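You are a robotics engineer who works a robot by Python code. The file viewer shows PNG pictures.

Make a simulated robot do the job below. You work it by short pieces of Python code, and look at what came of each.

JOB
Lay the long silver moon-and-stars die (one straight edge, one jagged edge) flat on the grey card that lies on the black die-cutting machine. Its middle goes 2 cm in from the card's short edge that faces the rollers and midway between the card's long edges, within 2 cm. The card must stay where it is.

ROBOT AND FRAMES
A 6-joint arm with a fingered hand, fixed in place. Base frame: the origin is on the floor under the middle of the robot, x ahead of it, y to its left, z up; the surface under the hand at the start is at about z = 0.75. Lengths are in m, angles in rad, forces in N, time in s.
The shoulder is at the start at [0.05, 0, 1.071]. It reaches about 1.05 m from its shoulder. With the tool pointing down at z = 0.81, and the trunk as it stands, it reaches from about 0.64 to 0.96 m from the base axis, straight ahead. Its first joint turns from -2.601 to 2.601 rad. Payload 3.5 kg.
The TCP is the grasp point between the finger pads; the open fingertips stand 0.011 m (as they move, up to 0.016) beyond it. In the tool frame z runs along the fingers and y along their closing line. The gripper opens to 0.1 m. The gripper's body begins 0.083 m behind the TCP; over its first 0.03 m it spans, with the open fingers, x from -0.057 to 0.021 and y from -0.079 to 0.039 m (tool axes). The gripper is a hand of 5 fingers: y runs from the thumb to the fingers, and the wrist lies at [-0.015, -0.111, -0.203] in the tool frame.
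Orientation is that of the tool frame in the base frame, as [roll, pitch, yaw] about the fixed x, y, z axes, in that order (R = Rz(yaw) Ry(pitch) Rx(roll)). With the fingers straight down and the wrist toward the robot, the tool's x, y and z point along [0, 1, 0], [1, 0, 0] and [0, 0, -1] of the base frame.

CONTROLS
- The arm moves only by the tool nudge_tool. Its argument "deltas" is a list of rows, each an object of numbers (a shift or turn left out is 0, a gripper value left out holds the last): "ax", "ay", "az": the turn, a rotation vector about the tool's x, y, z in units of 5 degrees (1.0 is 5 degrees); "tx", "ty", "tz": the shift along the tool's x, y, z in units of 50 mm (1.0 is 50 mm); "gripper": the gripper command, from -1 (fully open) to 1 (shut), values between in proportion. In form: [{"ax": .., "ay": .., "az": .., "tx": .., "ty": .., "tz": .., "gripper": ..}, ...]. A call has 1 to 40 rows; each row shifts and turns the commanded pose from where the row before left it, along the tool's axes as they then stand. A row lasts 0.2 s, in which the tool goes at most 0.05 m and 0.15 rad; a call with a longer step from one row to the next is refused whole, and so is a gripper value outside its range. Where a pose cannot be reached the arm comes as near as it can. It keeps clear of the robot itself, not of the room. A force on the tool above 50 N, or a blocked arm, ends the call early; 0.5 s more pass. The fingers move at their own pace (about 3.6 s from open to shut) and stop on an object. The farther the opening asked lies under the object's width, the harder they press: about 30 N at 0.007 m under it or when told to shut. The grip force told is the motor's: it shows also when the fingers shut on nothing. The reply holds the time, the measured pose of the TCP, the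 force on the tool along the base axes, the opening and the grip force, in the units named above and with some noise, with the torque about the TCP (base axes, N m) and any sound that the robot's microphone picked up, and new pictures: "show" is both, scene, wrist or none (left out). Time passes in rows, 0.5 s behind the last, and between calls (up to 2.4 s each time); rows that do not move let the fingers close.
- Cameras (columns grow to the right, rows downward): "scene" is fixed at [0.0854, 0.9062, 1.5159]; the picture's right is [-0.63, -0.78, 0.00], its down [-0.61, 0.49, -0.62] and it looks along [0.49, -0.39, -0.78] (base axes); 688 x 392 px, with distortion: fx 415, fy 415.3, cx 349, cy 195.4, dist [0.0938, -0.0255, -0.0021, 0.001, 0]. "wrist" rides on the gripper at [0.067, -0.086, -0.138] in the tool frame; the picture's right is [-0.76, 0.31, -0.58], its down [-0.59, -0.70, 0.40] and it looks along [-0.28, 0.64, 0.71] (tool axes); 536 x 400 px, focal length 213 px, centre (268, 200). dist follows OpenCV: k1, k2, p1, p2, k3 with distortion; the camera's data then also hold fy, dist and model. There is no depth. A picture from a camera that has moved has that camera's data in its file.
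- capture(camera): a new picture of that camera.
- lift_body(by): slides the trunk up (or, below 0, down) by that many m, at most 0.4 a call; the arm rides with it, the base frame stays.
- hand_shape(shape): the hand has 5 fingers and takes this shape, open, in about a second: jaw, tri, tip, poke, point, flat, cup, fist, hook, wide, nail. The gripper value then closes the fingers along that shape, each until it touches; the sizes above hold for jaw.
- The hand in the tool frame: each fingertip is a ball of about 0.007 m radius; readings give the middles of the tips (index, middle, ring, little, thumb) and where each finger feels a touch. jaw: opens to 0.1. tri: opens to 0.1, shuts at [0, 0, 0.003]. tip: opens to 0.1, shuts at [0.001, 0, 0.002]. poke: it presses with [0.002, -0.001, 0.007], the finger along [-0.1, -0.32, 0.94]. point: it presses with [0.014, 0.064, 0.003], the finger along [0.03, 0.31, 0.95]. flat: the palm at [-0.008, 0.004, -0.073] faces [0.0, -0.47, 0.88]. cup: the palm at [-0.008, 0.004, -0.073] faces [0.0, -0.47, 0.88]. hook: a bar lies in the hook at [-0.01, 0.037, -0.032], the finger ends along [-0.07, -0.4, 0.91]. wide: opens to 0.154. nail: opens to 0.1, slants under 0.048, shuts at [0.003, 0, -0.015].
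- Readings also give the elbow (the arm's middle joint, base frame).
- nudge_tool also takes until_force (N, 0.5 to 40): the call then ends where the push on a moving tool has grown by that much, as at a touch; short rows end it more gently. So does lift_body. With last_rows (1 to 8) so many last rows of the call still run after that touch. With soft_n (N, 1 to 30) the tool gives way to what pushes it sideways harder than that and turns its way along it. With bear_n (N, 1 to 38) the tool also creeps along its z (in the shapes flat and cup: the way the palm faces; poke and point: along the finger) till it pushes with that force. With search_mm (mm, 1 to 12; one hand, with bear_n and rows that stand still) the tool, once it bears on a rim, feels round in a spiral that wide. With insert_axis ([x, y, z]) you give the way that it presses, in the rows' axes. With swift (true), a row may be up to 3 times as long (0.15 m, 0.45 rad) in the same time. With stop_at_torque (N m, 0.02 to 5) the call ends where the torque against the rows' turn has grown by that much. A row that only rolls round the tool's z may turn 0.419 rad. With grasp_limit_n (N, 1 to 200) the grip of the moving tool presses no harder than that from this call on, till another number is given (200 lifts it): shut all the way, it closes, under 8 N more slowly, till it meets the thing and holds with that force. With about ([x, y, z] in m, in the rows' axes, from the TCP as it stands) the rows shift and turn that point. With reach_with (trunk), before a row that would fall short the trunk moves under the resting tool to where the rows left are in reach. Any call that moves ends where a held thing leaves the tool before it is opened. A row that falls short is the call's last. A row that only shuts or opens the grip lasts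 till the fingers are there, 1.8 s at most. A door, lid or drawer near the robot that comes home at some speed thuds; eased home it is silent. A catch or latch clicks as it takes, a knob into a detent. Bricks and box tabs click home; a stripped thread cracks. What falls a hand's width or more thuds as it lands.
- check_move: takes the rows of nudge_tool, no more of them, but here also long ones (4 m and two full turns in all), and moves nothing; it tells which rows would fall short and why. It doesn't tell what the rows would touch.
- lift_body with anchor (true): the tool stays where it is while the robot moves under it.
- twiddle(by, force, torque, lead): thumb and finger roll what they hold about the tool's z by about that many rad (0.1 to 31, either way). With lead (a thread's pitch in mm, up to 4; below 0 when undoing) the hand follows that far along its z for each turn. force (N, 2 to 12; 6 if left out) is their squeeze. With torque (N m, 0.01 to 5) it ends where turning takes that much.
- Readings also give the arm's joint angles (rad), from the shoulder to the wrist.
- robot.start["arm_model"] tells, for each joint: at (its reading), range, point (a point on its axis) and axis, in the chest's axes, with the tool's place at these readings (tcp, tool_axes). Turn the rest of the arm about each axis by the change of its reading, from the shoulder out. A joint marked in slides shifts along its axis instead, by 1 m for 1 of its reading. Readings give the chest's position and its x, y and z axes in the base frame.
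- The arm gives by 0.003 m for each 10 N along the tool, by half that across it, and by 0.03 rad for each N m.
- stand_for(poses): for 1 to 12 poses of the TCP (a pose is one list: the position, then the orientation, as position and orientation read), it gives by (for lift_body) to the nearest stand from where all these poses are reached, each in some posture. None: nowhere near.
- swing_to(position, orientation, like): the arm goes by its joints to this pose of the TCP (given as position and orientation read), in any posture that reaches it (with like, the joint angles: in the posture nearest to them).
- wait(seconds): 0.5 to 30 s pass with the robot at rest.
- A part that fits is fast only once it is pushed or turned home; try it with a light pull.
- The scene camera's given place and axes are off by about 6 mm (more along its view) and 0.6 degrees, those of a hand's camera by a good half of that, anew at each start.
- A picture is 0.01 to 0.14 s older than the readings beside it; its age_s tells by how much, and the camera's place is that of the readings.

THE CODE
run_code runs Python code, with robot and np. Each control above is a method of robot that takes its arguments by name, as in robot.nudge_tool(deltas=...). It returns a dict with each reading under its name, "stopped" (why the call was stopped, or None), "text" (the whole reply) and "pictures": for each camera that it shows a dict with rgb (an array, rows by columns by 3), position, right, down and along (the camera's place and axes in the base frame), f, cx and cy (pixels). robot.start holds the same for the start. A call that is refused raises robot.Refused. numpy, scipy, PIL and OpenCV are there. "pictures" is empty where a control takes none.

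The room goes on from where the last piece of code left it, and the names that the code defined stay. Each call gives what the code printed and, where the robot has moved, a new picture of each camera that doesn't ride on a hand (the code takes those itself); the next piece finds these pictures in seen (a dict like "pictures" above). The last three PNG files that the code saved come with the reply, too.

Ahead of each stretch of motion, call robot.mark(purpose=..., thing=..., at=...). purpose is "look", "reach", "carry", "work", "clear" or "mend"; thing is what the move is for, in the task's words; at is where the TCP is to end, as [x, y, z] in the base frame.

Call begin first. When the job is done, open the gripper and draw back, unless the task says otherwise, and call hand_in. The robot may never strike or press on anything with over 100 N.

Request:
begin()

```text
The code runs in /workdir/runs/start0.
t: 0.0
position: [0.6407, 0.3779, 0.9872]
orientation: [3.14, 0.002, 1.571]
ft_force: [-0.4, -1.4, 0.1]
wrist_torque: [-0.02, 0.04, 0.02]
gripper_width: 0.0996
finger_force: 0.0
shape: jaw
fingertips: [[0.006, 0.055, -0.0007], [-0.0104, 0.0571, 0.0039], [-0.0283, 0.0566, 0.0003], [-0.0437, 0.0523, -0.0205], [0.0, -0.0581, 0.0029]]
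joint angles: [-0.648, 1.77, 0.0, 0.133, -0.391, -1.251, 0.672]
elbow: [0.4503, 0.3032, 1.1741]
trunk travel left (down, up): [-0.566, 0.144]
chest position: [0.001, 0.002, 1.0712]
chest axes: [[1.0, 0.0004, -0.0006], [-0.0004, 1.0, -0.0015], [0.0006, 0.0015, 1.0]]
at 0 s; pictures: scene
```

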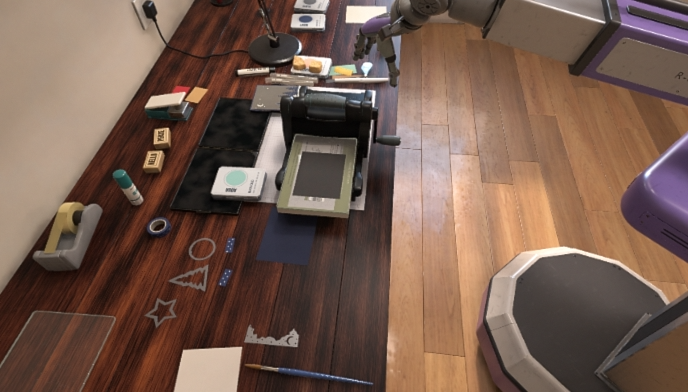

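```python
from PIL import Image
import cv2, json
print(robot.start.keys())
print(robot.start['arm_model'])
s=robot.capture(camera='scene'); w=robot.capture(camera='wrist')
sc=s['pictures']['scene']; wr=w['pictures']['wrist']
for p in (sc,wr): print({k:v for k,v in p.items() if k!='rgb'})
Image.fromarray(sc['rgb']).resize((688*2,392*2),Image.LANCZOS).save('scene.png')
Image.fromarray(wr['rgb']).resize((536*2,800),Image.LANCZOS).save('wrist.png')
Image.fromarray(sc['rgb'][300:392,210:340]).resize((130*8,92*8),Image.BICUBIC).save('die.png')
```

```text
dict_keys(['stopped', 'text', 't', 'position', 'orientation', 'ft_force', 'wrist_torque', 'gripper_width', 'finger_force', 'shape', 'fingertips', 'joint angles', 'elbow', 'trunk travel left (down, up)', 'chest position', 'chest axes', 'pictures', 'arm_model'])
{'at': [-0.64699, 1.76907, 0.0, 0.13212, -0.3913, -1.2514, 0.6716], 'range': [[-2.56563, 2.56563], [0.66323, 2.40855], [0.0, 0.0], [0.0, 0.33161], [-2.86234, 2.86234], [-2.00713, 2.00713], [-3.00197, 3.00197]], 'point': [[0.0494, -0.0015, -0.1297], [0.0494, -0.0017, 0.0003], [0.3309, 0.211, 0.0717], [0.4498, 0.3008, 0.1019], [0.4498, 0.3008, 0.1019], [0.5281, 0.3599, 0.1217], [0.5672, 0.36, 0.0699]], 'axis': [[0.0006, 0.0015, -1.0], [0.6028, -0.7979, -0.0009], [0.0, 0.0, 0.0], [0.7821, 0.5907, 0.1983], [0.7821, 0.5907, 0.1983], [0.4971, -0.7834, 0.3731], [0.6023, 0.002, -0.7983]], 'slides': [False, False, False, True, False, False, False], 'tcp': [0.6394, 0.3754, -0.0811], 'tool_axes': [[-0.0004, 1.0, 0.0022], [1.0, 0.0004, 0.0006], [0.0006, 0.0022, -1.0]]}
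{'position': array([0.0854, 0.9062, 1.5159]), 'right': array([-0.6263, -0.7796,  0.    ]), 'down': array([-0.6097,  0.4898, -0.6232]), 'along': array([ 0.4858, -0.3903, -0.7821]), 'f': 415.0, 'cx': 349.0, 'cy': 195.4, 'fy': 415.3, 'dist': array([ 0.0938, -0.0255, -0.0021,  0.001 ,  0.    ]), 'model': 'radial', 'age_s': 0.047}
{'position': array([0.5548, 0.4454, 1.1245]), 'right': array([ 0.3064, -0.7565,  0.5778]), 'down': array([-0.7034, -0.5889, -0.3981]), 'along': array([ 0.6414, -0.2844, -0.7126]), 'f': 213.3, 'cx': 268.0, 'cy': 200.0, 'age_s': 0.044}
at 0 s; pictures: scene.png, wrist.png, die.png
```

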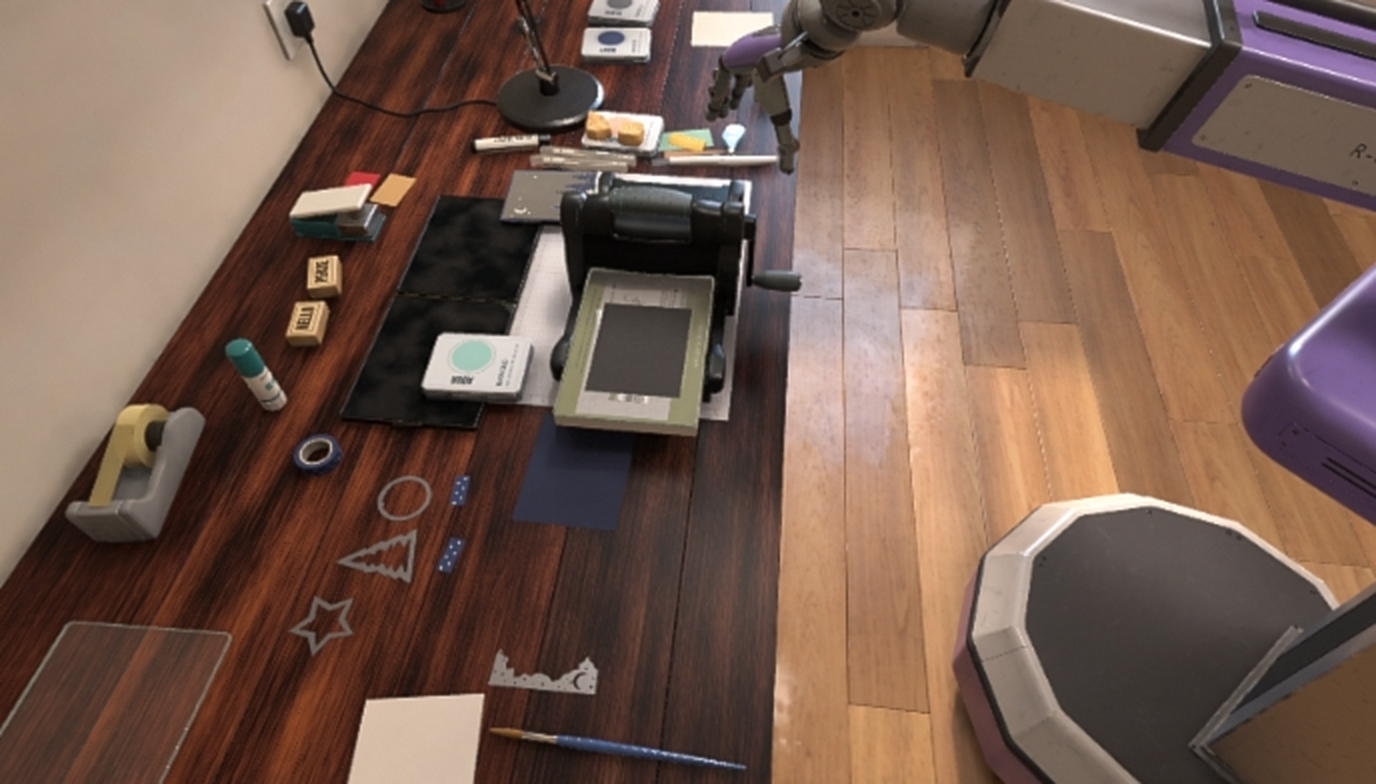

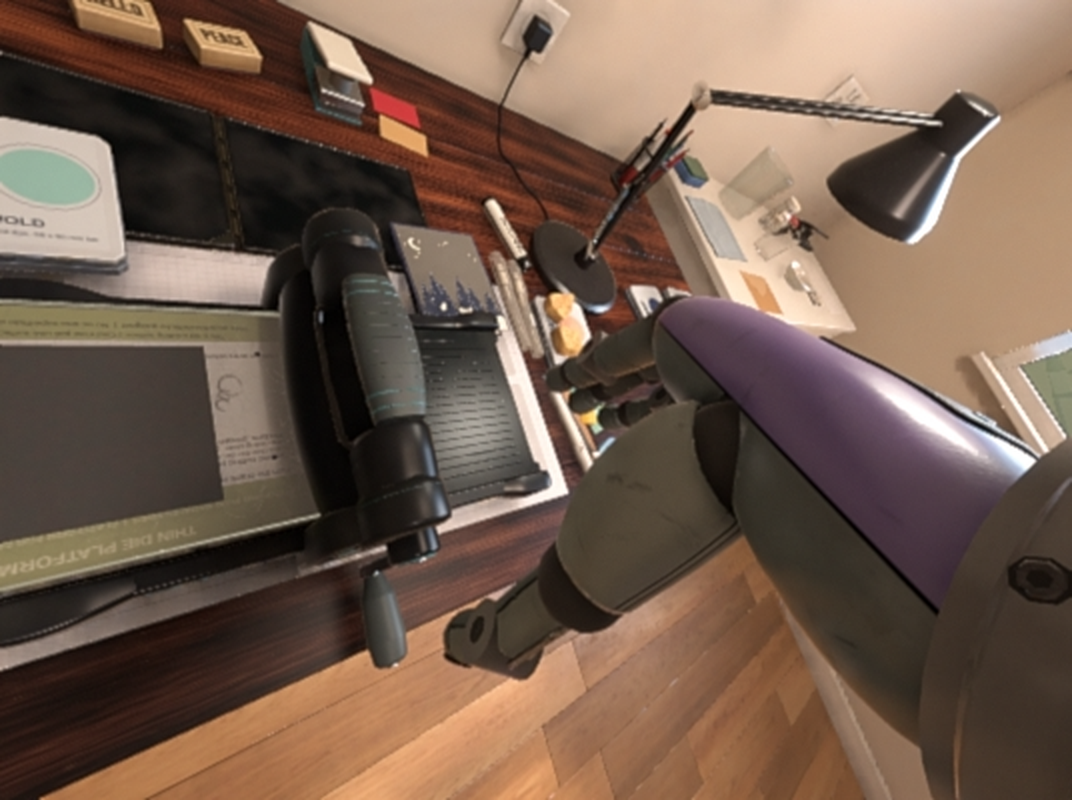

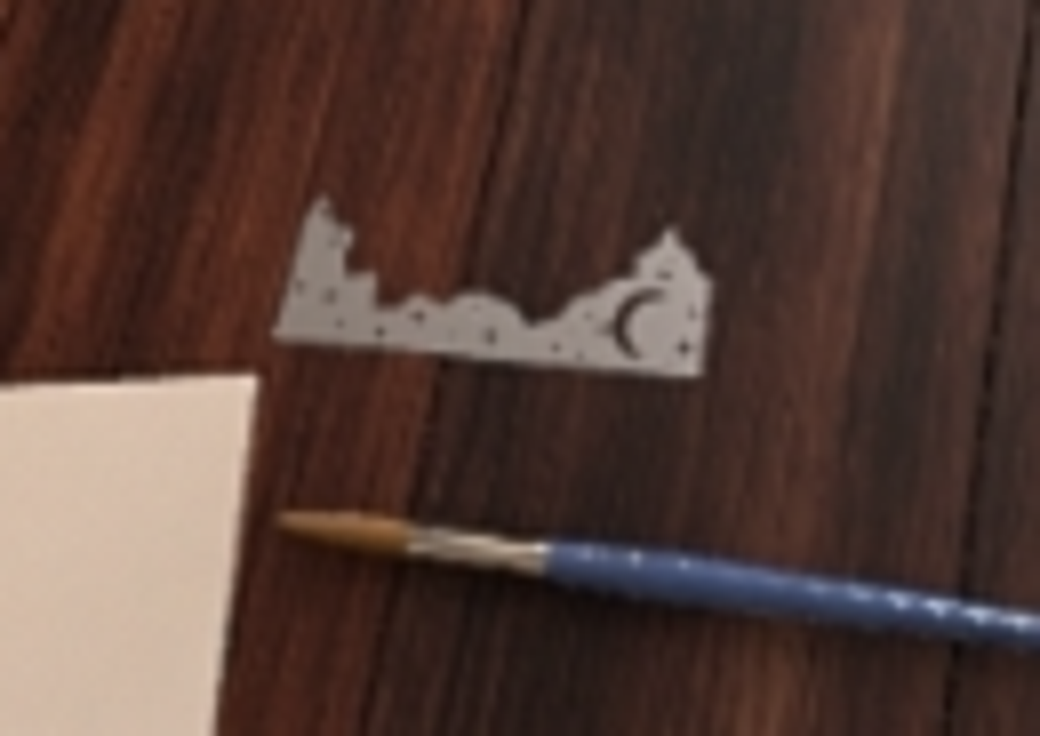

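```python
from scipy.spatial.transform import Rotation as Rot
def ray(p,u,v):
    if 'dist' in p:
        K=np.array([[p['f'],0,p['cx']],[0,p['fy'],p['cy']],[0,0,1]])
        x,y=cv2.undistortPoints(np.array([[[u,v]]],float),K,np.array(p['dist']))[0,0]
    else: x,y=(u-p['cx'])/p['f'],(v-p['cy'])/p['f']
    d=x*np.array(p['right'])+y*np.array(p['down'])+np.array(p['along'])
    return np.array(p['position']),d/np.linalg.norm(d)
def hit(p,u,v,z):
    o,d=ray(p,u,v); return o+d*(z-o[2])/d[2]
def proj(p,X):
    X=np.atleast_2d(X)-p['position']
    c=np.stack([X@p['right'],X@p['down'],X@p['along']],1)
    K=np.array([[p['f'],0,p['cx']],[0,p.get('fy',p['f']),p['cy']],[0,0,1]])
    return cv2.projectPoints(c,np.zeros(3),np.zeros(3),K,np.array(p.get('dist',np.zeros(5))))[0][:,0]
def tri(rays):
    A=np.zeros((3,3));b=np.zeros(3)
    for o,d in rays:
        M=np.eye(3)-np.outer(d,d);A+=M;b+=M@o
    X=np.linalg.solve(A,b)
    return X,[np.linalg.norm(np.cross(X-o,d)) for o,d in rays]
def avg(cam,n=6):
    ps=[robot.capture(camera=cam)['pictures'][cam] for _ in range(n)]
    p=dict(ps[-1]); p['rgb']=np.mean([q['rgb'] for q in ps],0).round().astype(np.uint8); return p
def crop(p,x0,y0,x1,y1,k,name,gamma=1):
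    a=p['rgb'][y0:y1,x0:x1]
    a=(255*(a/255.)**gamma).astype(np.uint8)
    Image.fromarray(a).resize(((x1-x0)*k,(y1-y0)*k),Image.BICUBIC).save(name)
def ortho(p,c,z,half,res,name=None,gamma=1):
    # up=+x, left=+y
    n=int(2*half/res)
    ii,jj=np.mgrid[0:n,0:n]
    X=np.stack([c[0]+half-ii*res,c[1]+half-jj*res,np.full(ii.shape,z)],-1).reshape(-1,3)
    uv=proj(p,X).reshape(n,n,2).astype(np.float32)
    im=cv2.remap(p['rgb'],uv[...,0],uv[...,1],cv2.INTER_CUBIC)
    im=(255*(im/255.)**gamma).astype(np.uint8)
    if name: Image.fromarray(im).save(name)
    return im
sc0=avg('scene'); wr0=avg('wrist')
crop(sc0,260,75,410,230,7,'mach.png',0.7)
crop(wr0,0,90,240,340,4,'machw.png',0.7)
for u,v in [(275,337),(699,378),(323,197),(672,226),(712,280),(530,324),(480,292),(385,308)]:
    print(u,v,hit(sc0,210+(u+.5)/8-.5,300+(v+.5)/8-.5,0.75).round(4))
ortho(sc0,[0.6,0.7],0.75,0.5,0.001,'ortho.png',0.7);
```

```text
275 337 [0.4154 0.8868 0.75  ]
699 378 [0.3467 0.8174 0.75  ]
323 197 [0.4368 0.8622 0.75  ]
672 226 [0.3795 0.8029 0.75  ]
712 280 [0.3632 0.8027 0.75  ]
530 324 [0.3812 0.8405 0.75  ]
480 292 [0.3946 0.8455 0.75  ]
385 308 [0.4052 0.8642 0.75  ]
at 0 s; pictures: mach.png, machw.png, ortho.png
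```

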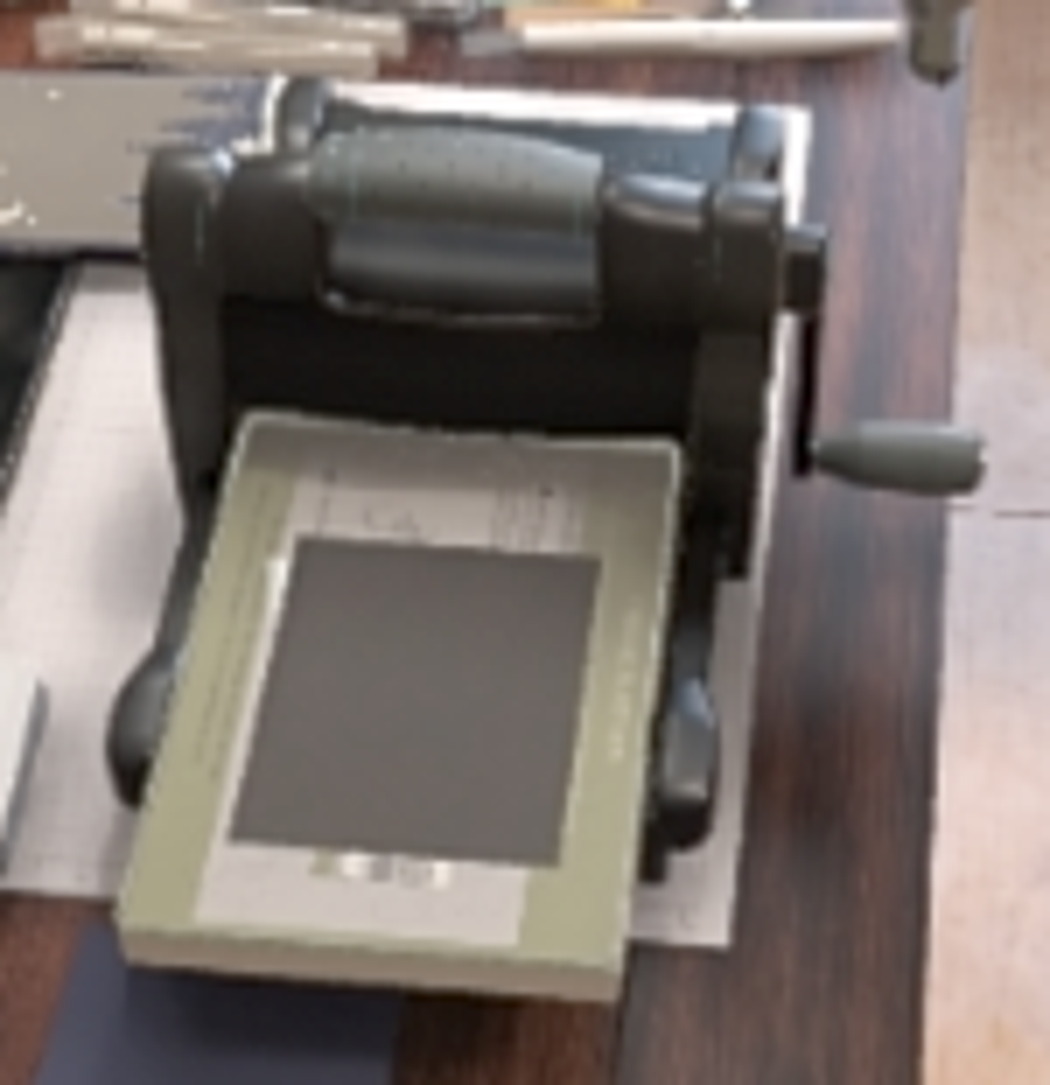

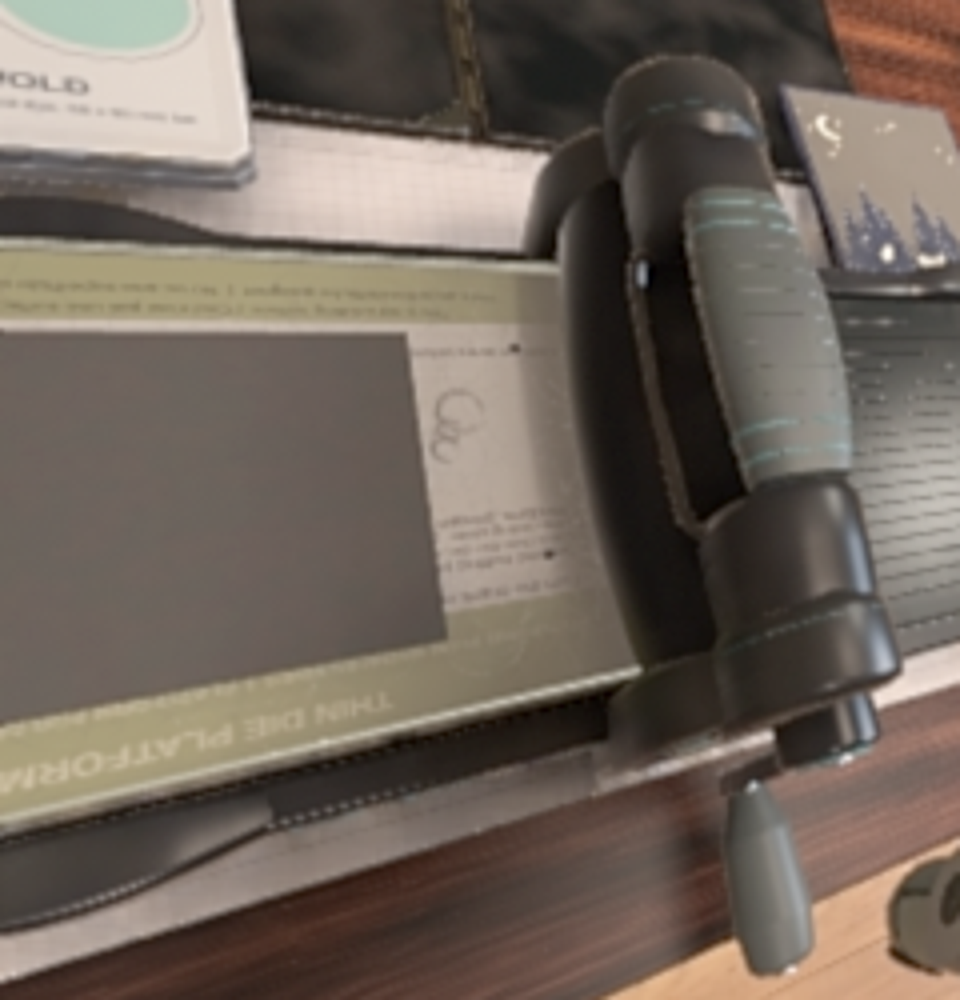

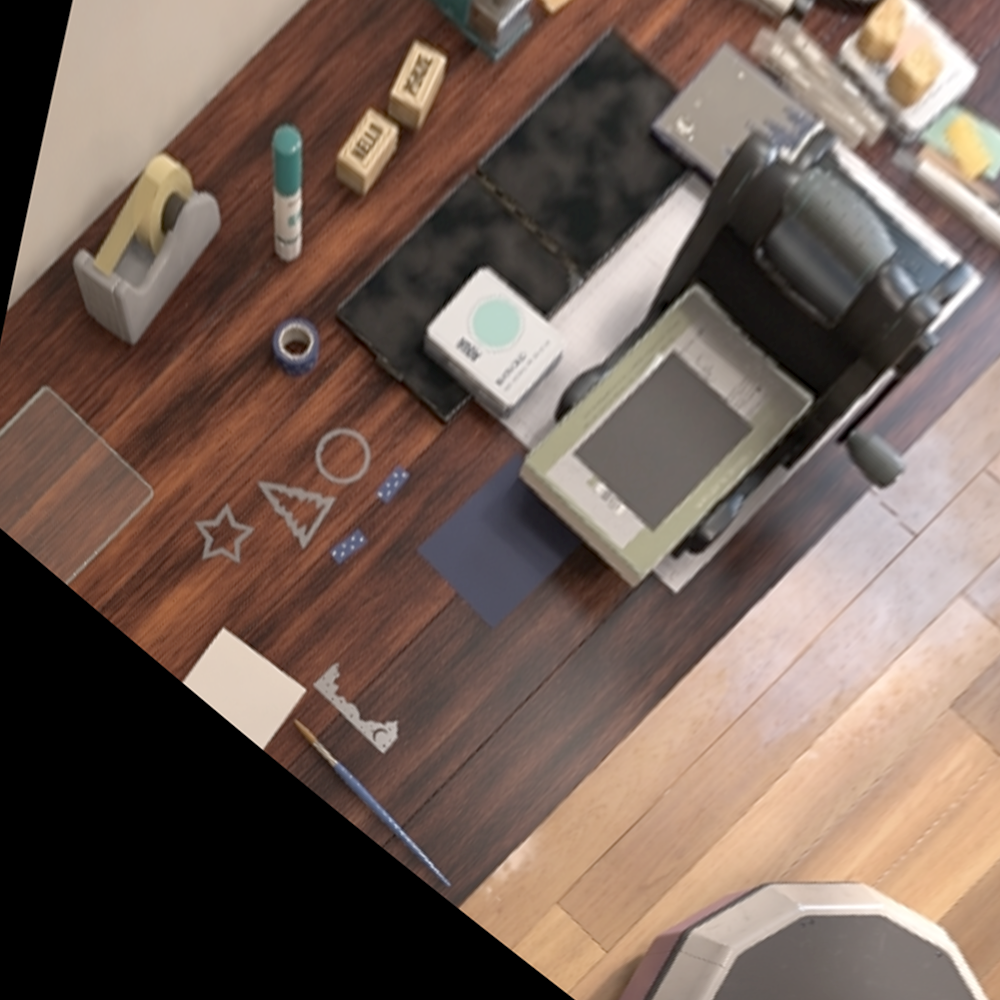

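```python
S=lambda u,v:(260+(u+.5)/7-.5,75+(v+.5)/7-.5)
W=lambda u,v:((u+.5)/4-.5,90+(v+.5)/4-.5)
S2=lambda u,v:((u+.5)/2-.5,(v+.5)/2-.5)
pairs={'cardA':(S(298,538),W(407,333)),'cardB':(S(601,558),W(446,637)),'dot':(S(547,491),W(549,553)),'dot2':(S(331,476),W(514,348)),
'crank':(S(984,462),W(786,972)),'paper':(S(810,107),S2(567,492)),'orange':(S2(415,177),S2(426,137)),'red':(S2(380,175),S2(416,105)),'mat':(S2(441,195),S2(410,170)),
'handleR':(S(601,160),W(810,474)),'handleL':(S(320,140),W(735,187))}
for k,(a,b) in pairs.items():
    X,e=tri([ray(sc0,*a),ray(wr0,*b)]);print(k,X.round(4),np.round(e,4))
for z in (0.79,0.8,0.81):
    C=np.array([hit(sc0,*S(*q),z) for q in [(298,538),(601,558),(559,868),(228,842)]])
    print(z,C.round(4),[np.linalg.norm(C[i]-C[i-1]).round(4) for i in range(4)])
print(robot.start['text'])
```

```text
cardA [0.6971 0.5554 0.8071] [0.0022 0.0022]
cardB [0.6222 0.4822 0.811 ] [0.0029 0.0029]
dot [0.659  0.4764 0.8099] [0.0032 0.0032]
dot2 [0.7134 0.53   0.8081] [0.0023 0.0023]
crank [0.5858 0.3369 0.797 ] [0.0043 0.0043]
paper [0.7996 0.2299 0.7684] [0.0049 0.0049]
orange [1.1124 0.6017 0.7714] [0.0071 0.0071]
red [1.1426 0.6389 0.7759] [0.0089 0.0089]
mat [1.0677 0.588  0.7542] [0.0014 0.0014]
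handleR [0.6835 0.4304 0.9096] [0.0053 0.0053]
handleL [0.7514 0.4969 0.9082] [0.0037 0.0037]
0.79 [[0.7144 0.5473 0.79  ]
 [0.641  0.471  0.79  ]
 [0.5426 0.5662 0.79  ]
 [0.6171 0.6421 0.79  ]] [np.float64(0.1359), np.float64(0.1059), np.float64(0.1369), np.float64(0.1064)]
0.8 [[0.7058 0.5522 0.8   ]
 [0.6333 0.4769 0.8   ]
 [0.5363 0.5709 0.8   ]
 [0.6098 0.6457 0.8   ]] [np.float64(0.134), np.float64(0.1045), np.float64(0.135), np.float64(0.1049)]
0.81 [[0.6971 0.5572 0.81  ]
 [0.6257 0.4829 0.81  ]
 [0.53   0.5755 0.81  ]
 [0.6024 0.6494 0.81  ]] [np.float64(0.1322), np.float64(0.103), np.float64(0.1332), np.float64(0.1034)]
t: 0.0
position: [0.6407, 0.3779, 0.9872]
orientation: [3.14, 0.002, 1.571]
ft_force: [-0.4, -1.4, 0.1]
wrist_torque: [-0.02, 0.04, 0.02]
gripper_width: 0.0996
finger_force: 0.0
shape: jaw
fingertips: [[0.006, 0.055, -0.0007], [-0.0104, 0.0571, 0.0039], [-0.0283, 0.0566, 0.0003], [-0.0437, 0.0523, -0.0205], [0.0, -0.0581, 0.0029]]
joint angles: [-0.648, 1.77, 0.0, 0.133, -0.391, -1.251, 0.672]
elbow: [0.4503, 0.3032, 1.1741]
trunk travel left (down, up): [-0.566, 0.144]
chest position: [0.001, 0.002, 1.0712]
chest axes: [[1.0, 0.0004, -0.0006], [-0.0004, 1.0, -0.0015], [0.0006, 0.0015, 1.0]]
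at 0 s; pictures: none, as the robot has not moved
```

```python
def Rdown(psi):
    a=np.radians(psi); y=np.array([np.cos(a),np.sin(a),0]); z=np.array([0,0,-1.]); return np.stack([np.cross(y,z),y,z],1)
def pose(r): return np.array(r['position']),Rot.from_euler('xyz',r['orientation']).as_matrix()
def rows_from(p0,R0,pts):
    rows=[];p,R=np.array(p0),R0
    for q in pts:
        t=R.T@(np.array(q[0])-p)/0.05; a=Rot.from_matrix(R.T@q[1]).as_rotvec()/np.radians(5)
        d=dict(tx=t[0],ty=t[1],tz=t[2],ax=a[0],ay=a[1],az=a[2]); d={k:float(v) for k,v in d.items()}
        if len(q)>2 and q[2] is not None: d['gripper']=float(q[2])
        rows.append(d);p,R=np.array(q[0]),q[1]
    return rows
from math import comb
def curve(ctrl,R0,R1,n,g=None):
    ctrl=np.array(ctrl,float);m=len(ctrl)-1;rv=Rot.from_matrix(R0.T@R1).as_rotvec();out=[]
    for i in range(1,n+1):
        s=0.5-0.5*np.cos(np.pi*i/n)
        p=sum(comb(m,k)*s**k*(1-s)**(m-k)*ctrl[k] for k in range(m+1))
        out.append((p,R0@Rot.from_rotvec(rv*s).as_matrix(),g))
    return out
def P6(p,psi): return list(map(float,p))+list(map(float,Rot.from_matrix(Rdown(psi)).as_euler('xyz')))
p0,R0=pose(robot.start)
for name,p,psi in [('pinch now 135',[0.386,0.847,0.755],135),('pinch now -45',[0.386,0.847,0.755],-45),('pinch moon 135',[0.363,0.812,0.755],135),('poke',[0.3615,0.814,0.757],22),('drag end',[0.378,0.70,0.757],55),('pinch later',[0.382,0.738,0.75],-12),('place',[0.648,0.535,0.80],-44),('place hi',[0.648,0.535,0.87],-44)]:
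    print(name,'|',robot.stand_for(poses=[P6(p,psi)])['text'],'|',robot.check_move(deltas=rows_from(p0,R0,[(p,Rdown(psi))]))['text'])
im=ortho(sc0,[0.39,0.84],0.75,0.08,0.0002,'die_o.png',0.7)
```

```text
pinch now 135 | by: None | would fall short: row 1 (row 1: joint 3 at its end (1 is at the shoulder); short by 0.079 m and 0.314 rad; no clear posture reaches the last pose from here; with reach_with the robot looks for a place from which the rows are in reach)
fingertips at the last pose, as now bent (base frame): [[0.342, 0.882, 0.758], [0.352, 0.895, 0.754], [0.364, 0.907, 0.758], [0.378, 0.915, 0.779], [0.426, 0.806, 0.754]]
pinch now -45 | by: None | would fall short: row 1 (row 1: joint 3 at its end (1 is at the shoulder); short by 0.169 m and 0.227 rad; no clear posture reaches the last pose from here; with reach_with the robot looks for a place from which the rows are in reach)
fingertips at the last pose, as now bent (base frame): [[0.428, 0.812, 0.757], [0.417, 0.799, 0.753], [0.405, 0.787, 0.757], [0.392, 0.779, 0.778], [0.344, 0.888, 0.755]]
pinch moon 135 | by: None | would fall short: row 1 (row 1: joint 3 at its end (1 is at the shoulder); short by 0.037 m and 0.157 rad; no clear posture reaches the last pose from here; it does with the tool turned by [0.367, -0.367, 0.0] rad about the base axes; with reach_with the robot looks for a place from which the rows are in reach)
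fingertips at the last pose, as now bent (base frame): [[0.319, 0.847, 0.758], [0.329, 0.86, 0.754], [0.341, 0.872, 0.758], [0.355, 0.88, 0.779], [0.403, 0.771, 0.754]]
poke | by: None | every row is in reach
fingertips at the last pose, as now bent (base frame): [[0.409, 0.84, 0.759], [0.417, 0.825, 0.755], [0.424, 0.809, 0.759], [0.426, 0.794, 0.78], [0.307, 0.792, 0.757]]
drag end | by: -0.1 | every row is in reach
fingertips at the last pose, as now bent (base frame): [[0.403, 0.748, 0.759], [0.419, 0.74, 0.755], [0.432, 0.731, 0.759], [0.443, 0.719, 0.78], [0.344, 0.652, 0.756]]
pinch later | by: None | every row is in reach
fingertips at the last pose, as now bent (base frame): [[0.436, 0.732, 0.752], [0.434, 0.715, 0.748], [0.431, 0.699, 0.752], [0.424, 0.685, 0.773], [0.324, 0.75, 0.749]]
place | by: None | every row is in reach
fingertips at the last pose, as now bent (base frame): [[0.691, 0.501, 0.801], [0.68, 0.487, 0.797], [0.668, 0.475, 0.801], [0.655, 0.467, 0.822], [0.605, 0.575, 0.799]]
place hi | by: None | every row is in reach
fingertips at the last pose, as now bent (base frame): [[0.691, 0.501, 0.871], [0.68, 0.487, 0.867], [0.669, 0.475, 0.871], [0.655, 0.467, 0.892], [0.605, 0.575, 0.869]]
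at 0 s; pictures: scene, die_o.png
```

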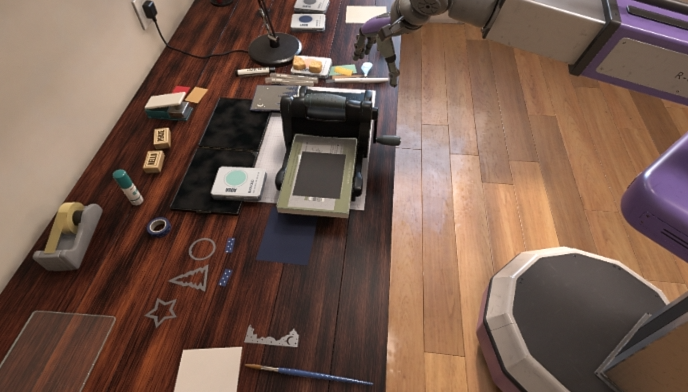

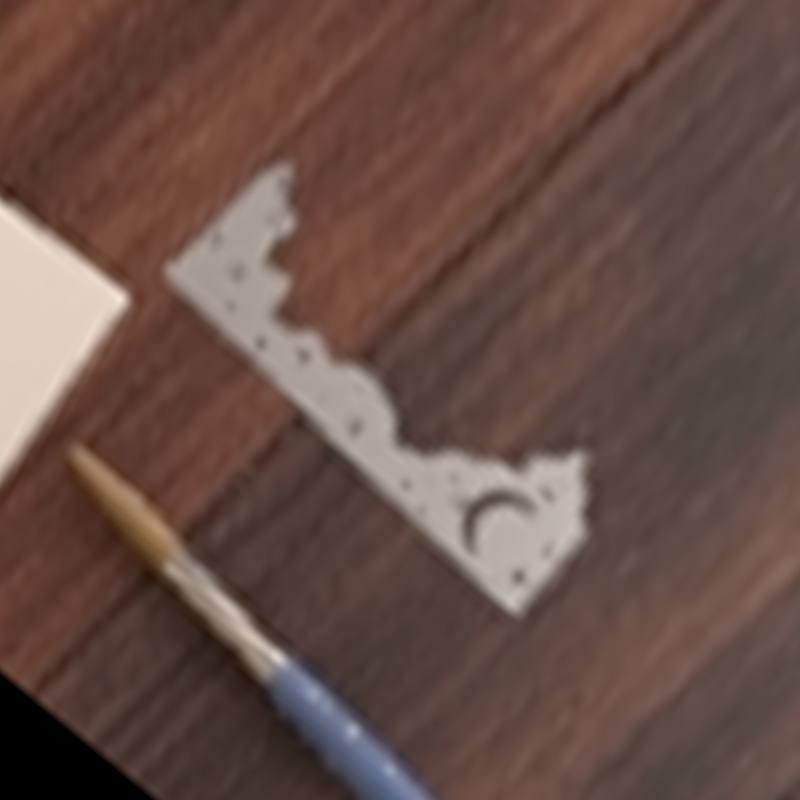

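```python
hover=np.array([0.366,0.817,0.80])
pts=curve([p0,[0.53,0.55,1.0],[0.39,0.78,0.93],hover],R0,Rdown(24),22)
rows=rows_from(p0,R0,pts)
print(max(np.linalg.norm([r['tx'],r['ty'],r['tz']]) for r in rows))
c=robot.check_move(deltas=rows);print(c['text'])
if 'every row' in c['text']:
    robot.mark(purpose='reach',thing='moon-and-stars die',at=[0.366,0.817,0.758])
    r=robot.hand_shape(shape='poke');print(r['text'])
    r=robot.nudge_tool(deltas=rows);print(r['text'])
    wr1=avg('wrist',5); r1=r
    Image.fromarray(wr1['rgb']).resize((1072,800),Image.LANCZOS).save('wrist.png')
    ortho(wr1,[0.39,0.84],0.75,0.08,0.0002,'die_w.png',0.7);
```

```text
0.9036169385248101
every row is in reach
fingertips at the last pose, as now bent (base frame): [[0.413, 0.845, 0.802], [0.422, 0.83, 0.798], [0.428, 0.814, 0.802], [0.431, 0.799, 0.823], [0.312, 0.793, 0.799]]
t: 1.6
position: [0.6407, 0.3778, 0.9872]
orientation: [-3.141, 0.002, 1.571]
ft_force: [-0.2, -0.4, -0.8]
wrist_torque: [-0.01, 0.01, -0.03]
gripper_width: 0.0
finger_force: 0.1
shape: poke
fingertips: [[0.0018, 0.0075, 0.0024], [-0.0098, -0.0077, -0.026], [-0.0231, -0.0135, -0.0328], [-0.036, -0.0144, -0.0418], [0.0111, 0.0002, -0.0364]]
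joint angles: [-0.648, 1.77, 0.0, 0.133, -0.393, -1.253, 0.672]
elbow: [0.4484, 0.3022, 1.1728]
trunk travel left (down, up): [-0.566, 0.144]
chest position: [0.001, 0.002, 1.0712]
chest axes: [[1.0, 0.0, -0.0006], [0.0, 1.0, -0.0015], [0.0006, 0.0015, 1.0]]
t: 6.9
position: [0.3654, 0.8178, 0.8025]
orientation: [3.141, 0.001, 1.989]
ft_force: [0.9, 0.8, -0.3]
wrist_torque: [0.02, 0.01, -0.01]
gripper_width: 0.0
finger_force: 0.1
shape: poke
fingertips: [[0.0025, 0.0022, -0.0003], [-0.0087, -0.0115, -0.0315], [-0.0246, -0.0157, -0.0412], [-0.0337, -0.016, -0.0494], [0.0074, -0.0028, -0.0391]]
joint angles: [-1.288, 1.489, 0.0, 0.311, -0.545, -1.103, 1.028]
elbow: [0.24, 0.665, 1.0127]
joints allow a turn about the tool's z of: [0.175, -1.571]
trunk travel left (down, up): [-0.566, 0.144]
chest position: [-0.0002, 0.0021, 1.0702]
chest axes: [[1.0, 0.0, 0.0], [0.0, 1.0, -0.0025], [0.0, 0.0025, 1.0]]
at 7 s; pictures: scene, wrist.png, die_w.png
```

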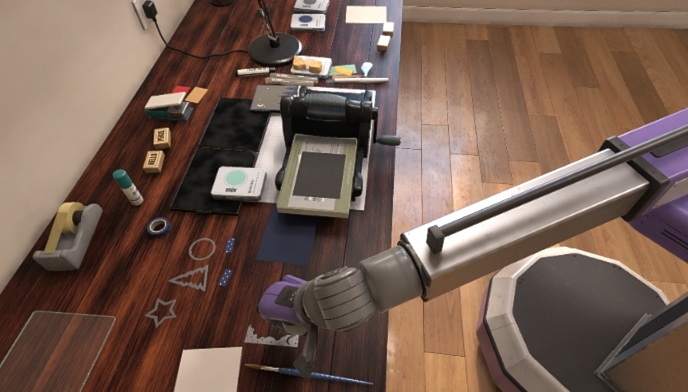

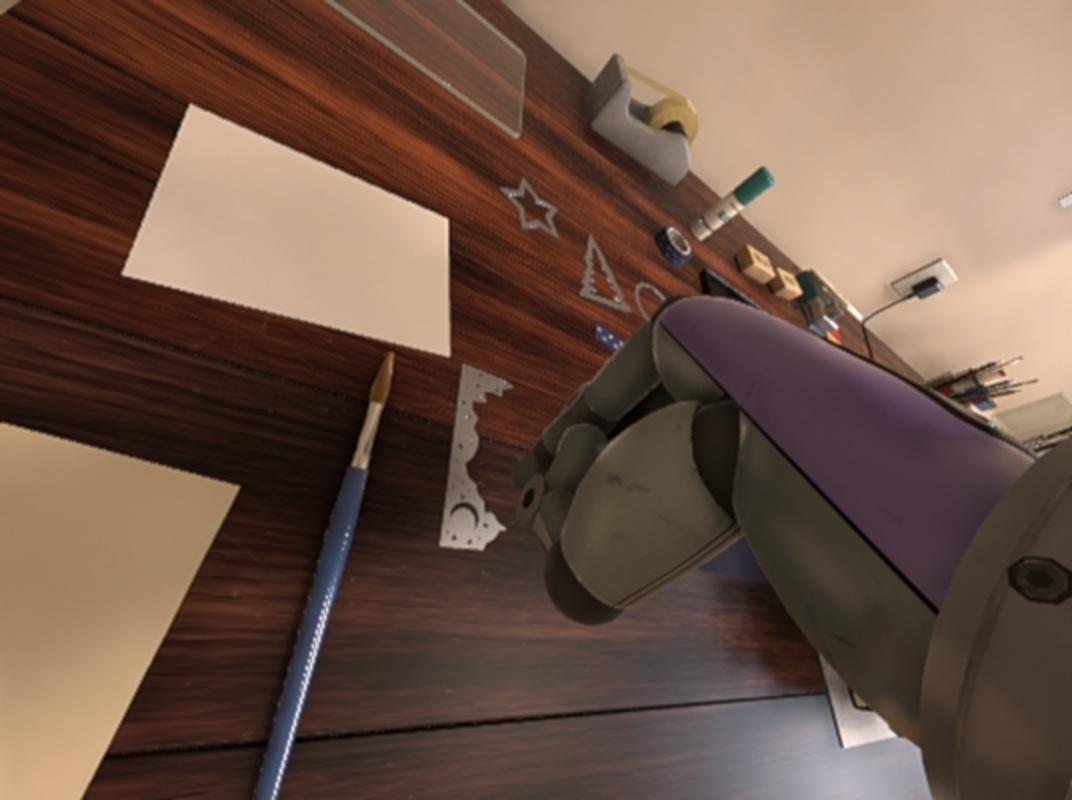

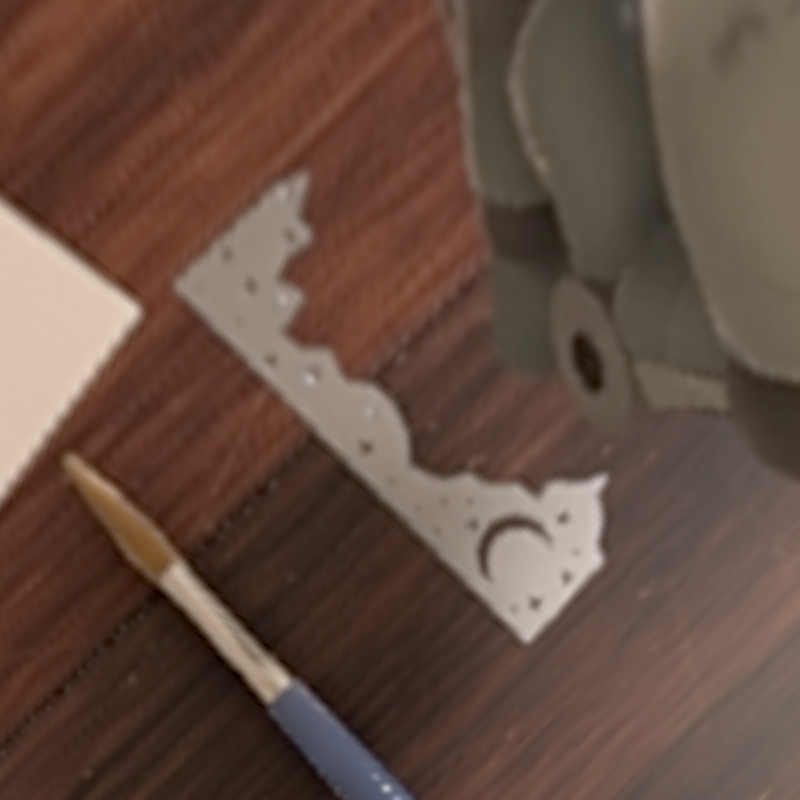

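```python
p,R=pose(robot.capture(camera='wrist'))
Rk=Rdown(24)
pts=[([0.362,0.815,0.790],Rk),([0.360,0.8135,0.778],Rk)]+[([0.360,0.8135,z],Rk) for z in np.arange(0.774,0.745,-0.002)]
robot.mark(purpose='reach',thing='moon-and-stars die',at=[0.360,0.8135,0.758])
r=robot.nudge_tool(deltas=rows_from(p,R,pts),until_force=2.5);print(r['text'])
wr2=avg('wrist',5); r2=r
crop(wr2,180,130,340,290,6,'wrist.png',0.7)
ortho(wr2,[0.39,0.84],r['position'][2]-0.007,0.08,0.0002,'die_w.png',0.7);
```

```text
Traceback (most recent call last):
  File "code6", line 2, in <module>
    p,R=pose(robot.capture(camera='wrist'))
        ~~~~^^^^^^^^^^^^^^^^^^^^^^^^^^^^^^^
  File "code4", line 4, in pose
    def pose(r): return np.array(r['position']),Rot.from_euler('xyz',r['orientation']).as_matrix()
                                 ~^^^^^^^^^^^^
KeyError: 'position'
at 7 s; pictures: none, as the robot has not moved
```

```python
p,R=pose(r1)
print(p+R@np.array([0.067,-0.086,-0.138]),wr1['position'])
Rk=Rdown(24)
pts=[([0.362,0.815,0.790],Rk),([0.360,0.8135,0.778],Rk)]+[([0.360,0.8135,z],Rk) for z in np.arange(0.774,0.745,-0.002)]
robot.mark(purpose='reach',thing='moon-and-stars die',at=[0.360,0.8135,0.758])
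r=robot.nudge_tool(deltas=rows_from(p,R,pts),until_force=2.5);print(r['text'])
wr2=avg('wrist',5); r2=r
crop(wr2,180,130,340,290,6,'wrist.png',0.7)
ortho(wr2,[0.39,0.84],r['position'][2]-0.007,0.08,0.0002,'die_w.png',0.7);
```

```text
[0.25947074 0.84419247 0.94038194] [0.258  0.8443 0.9396]
t: 10.6
position: [0.3587, 0.812, 0.7579]
orientation: [3.141, 0.001, 1.989]
ft_force: [0.6, 0.3, 1.3]
wrist_torque: [-0.01, 0.02, 0.04]
gripper_width: 0.0
finger_force: 0.1
shape: poke
fingertips: [[0.0025, 0.0022, -0.0003], [-0.0087, -0.0115, -0.0315], [-0.0246, -0.0157, -0.0412], [-0.0337, -0.016, -0.0494], [0.0074, -0.0028, -0.0391]]
touch: [[0.0044, 0.005, 0.0083], -, -, -, -]
joint angles: [-1.295, 1.435, 0.0, 0.311, -0.562, -1.059, 1.066]
elbow: [0.2343, 0.6594, 0.9774]
joints allow a turn about the tool's z of: [0.175, -1.571]
trunk travel left (down, up): [-0.566, 0.144]
chest position: [-0.0003, 0.002, 1.0701]
chest axes: [[1.0, 0.0, 0.0001], [0.0, 1.0, -0.0024], [-0.0001, 0.0024, 1.0]]
stopped in row 13: the force on the tool changed by as much as was asked; the commanded pose now lies on the row's line, as far along as the tool got
at 11 s; pictures: scene, wrist.png, die_w.png
```

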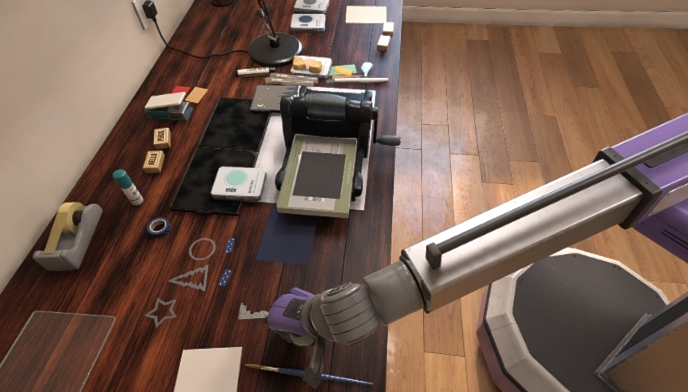

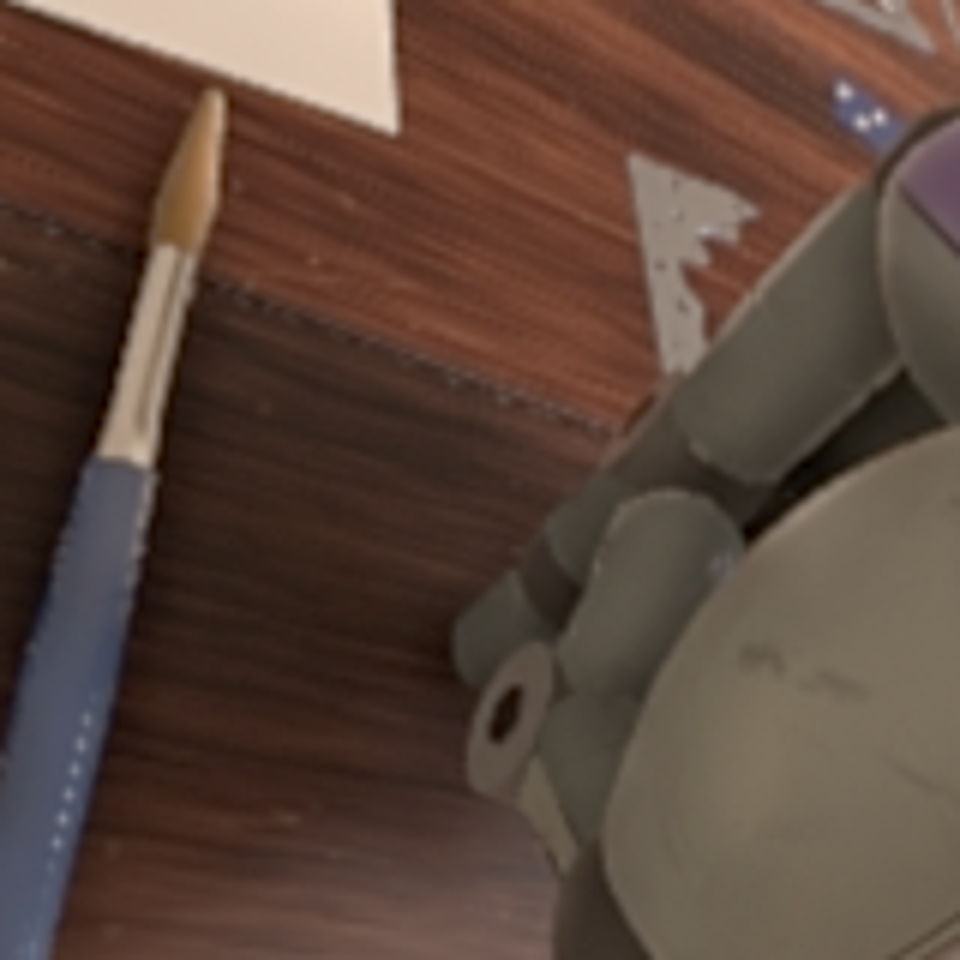

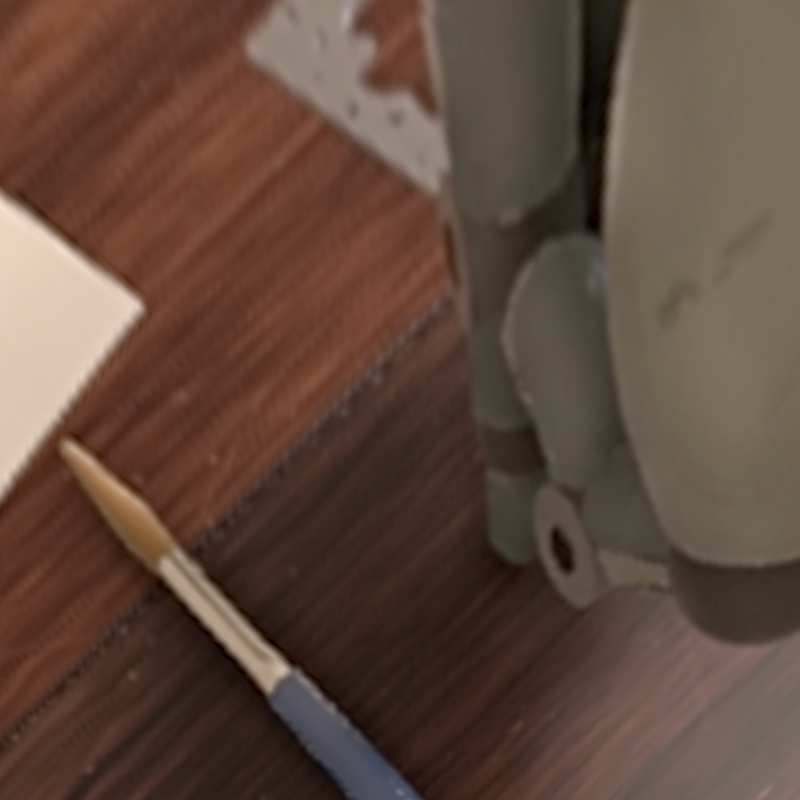

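```python
sc2=avg('scene',5); wr2b=avg('wrist',5)
a=ortho(sc2,[0.43,0.83],0.7505,0.08,0.0002,None,0.7); b=ortho(wr2b,[0.43,0.83],0.7505,0.08,0.0002,None,0.7)
Image.fromarray(np.hstack([a,b])).save('die_w.png')
Image.fromarray(sc2['rgb']).resize((688*2,392*2),Image.LANCZOS).save('scene.png')
d=np.abs(sc2['rgb'].astype(int)-sc0['rgb']).max(2);Image.fromarray(np.clip(d*4,0,255).astype(np.uint8)).save('diff.png')
```

```text
at 11 s; pictures: die_w.png, scene.png, diff.png
```

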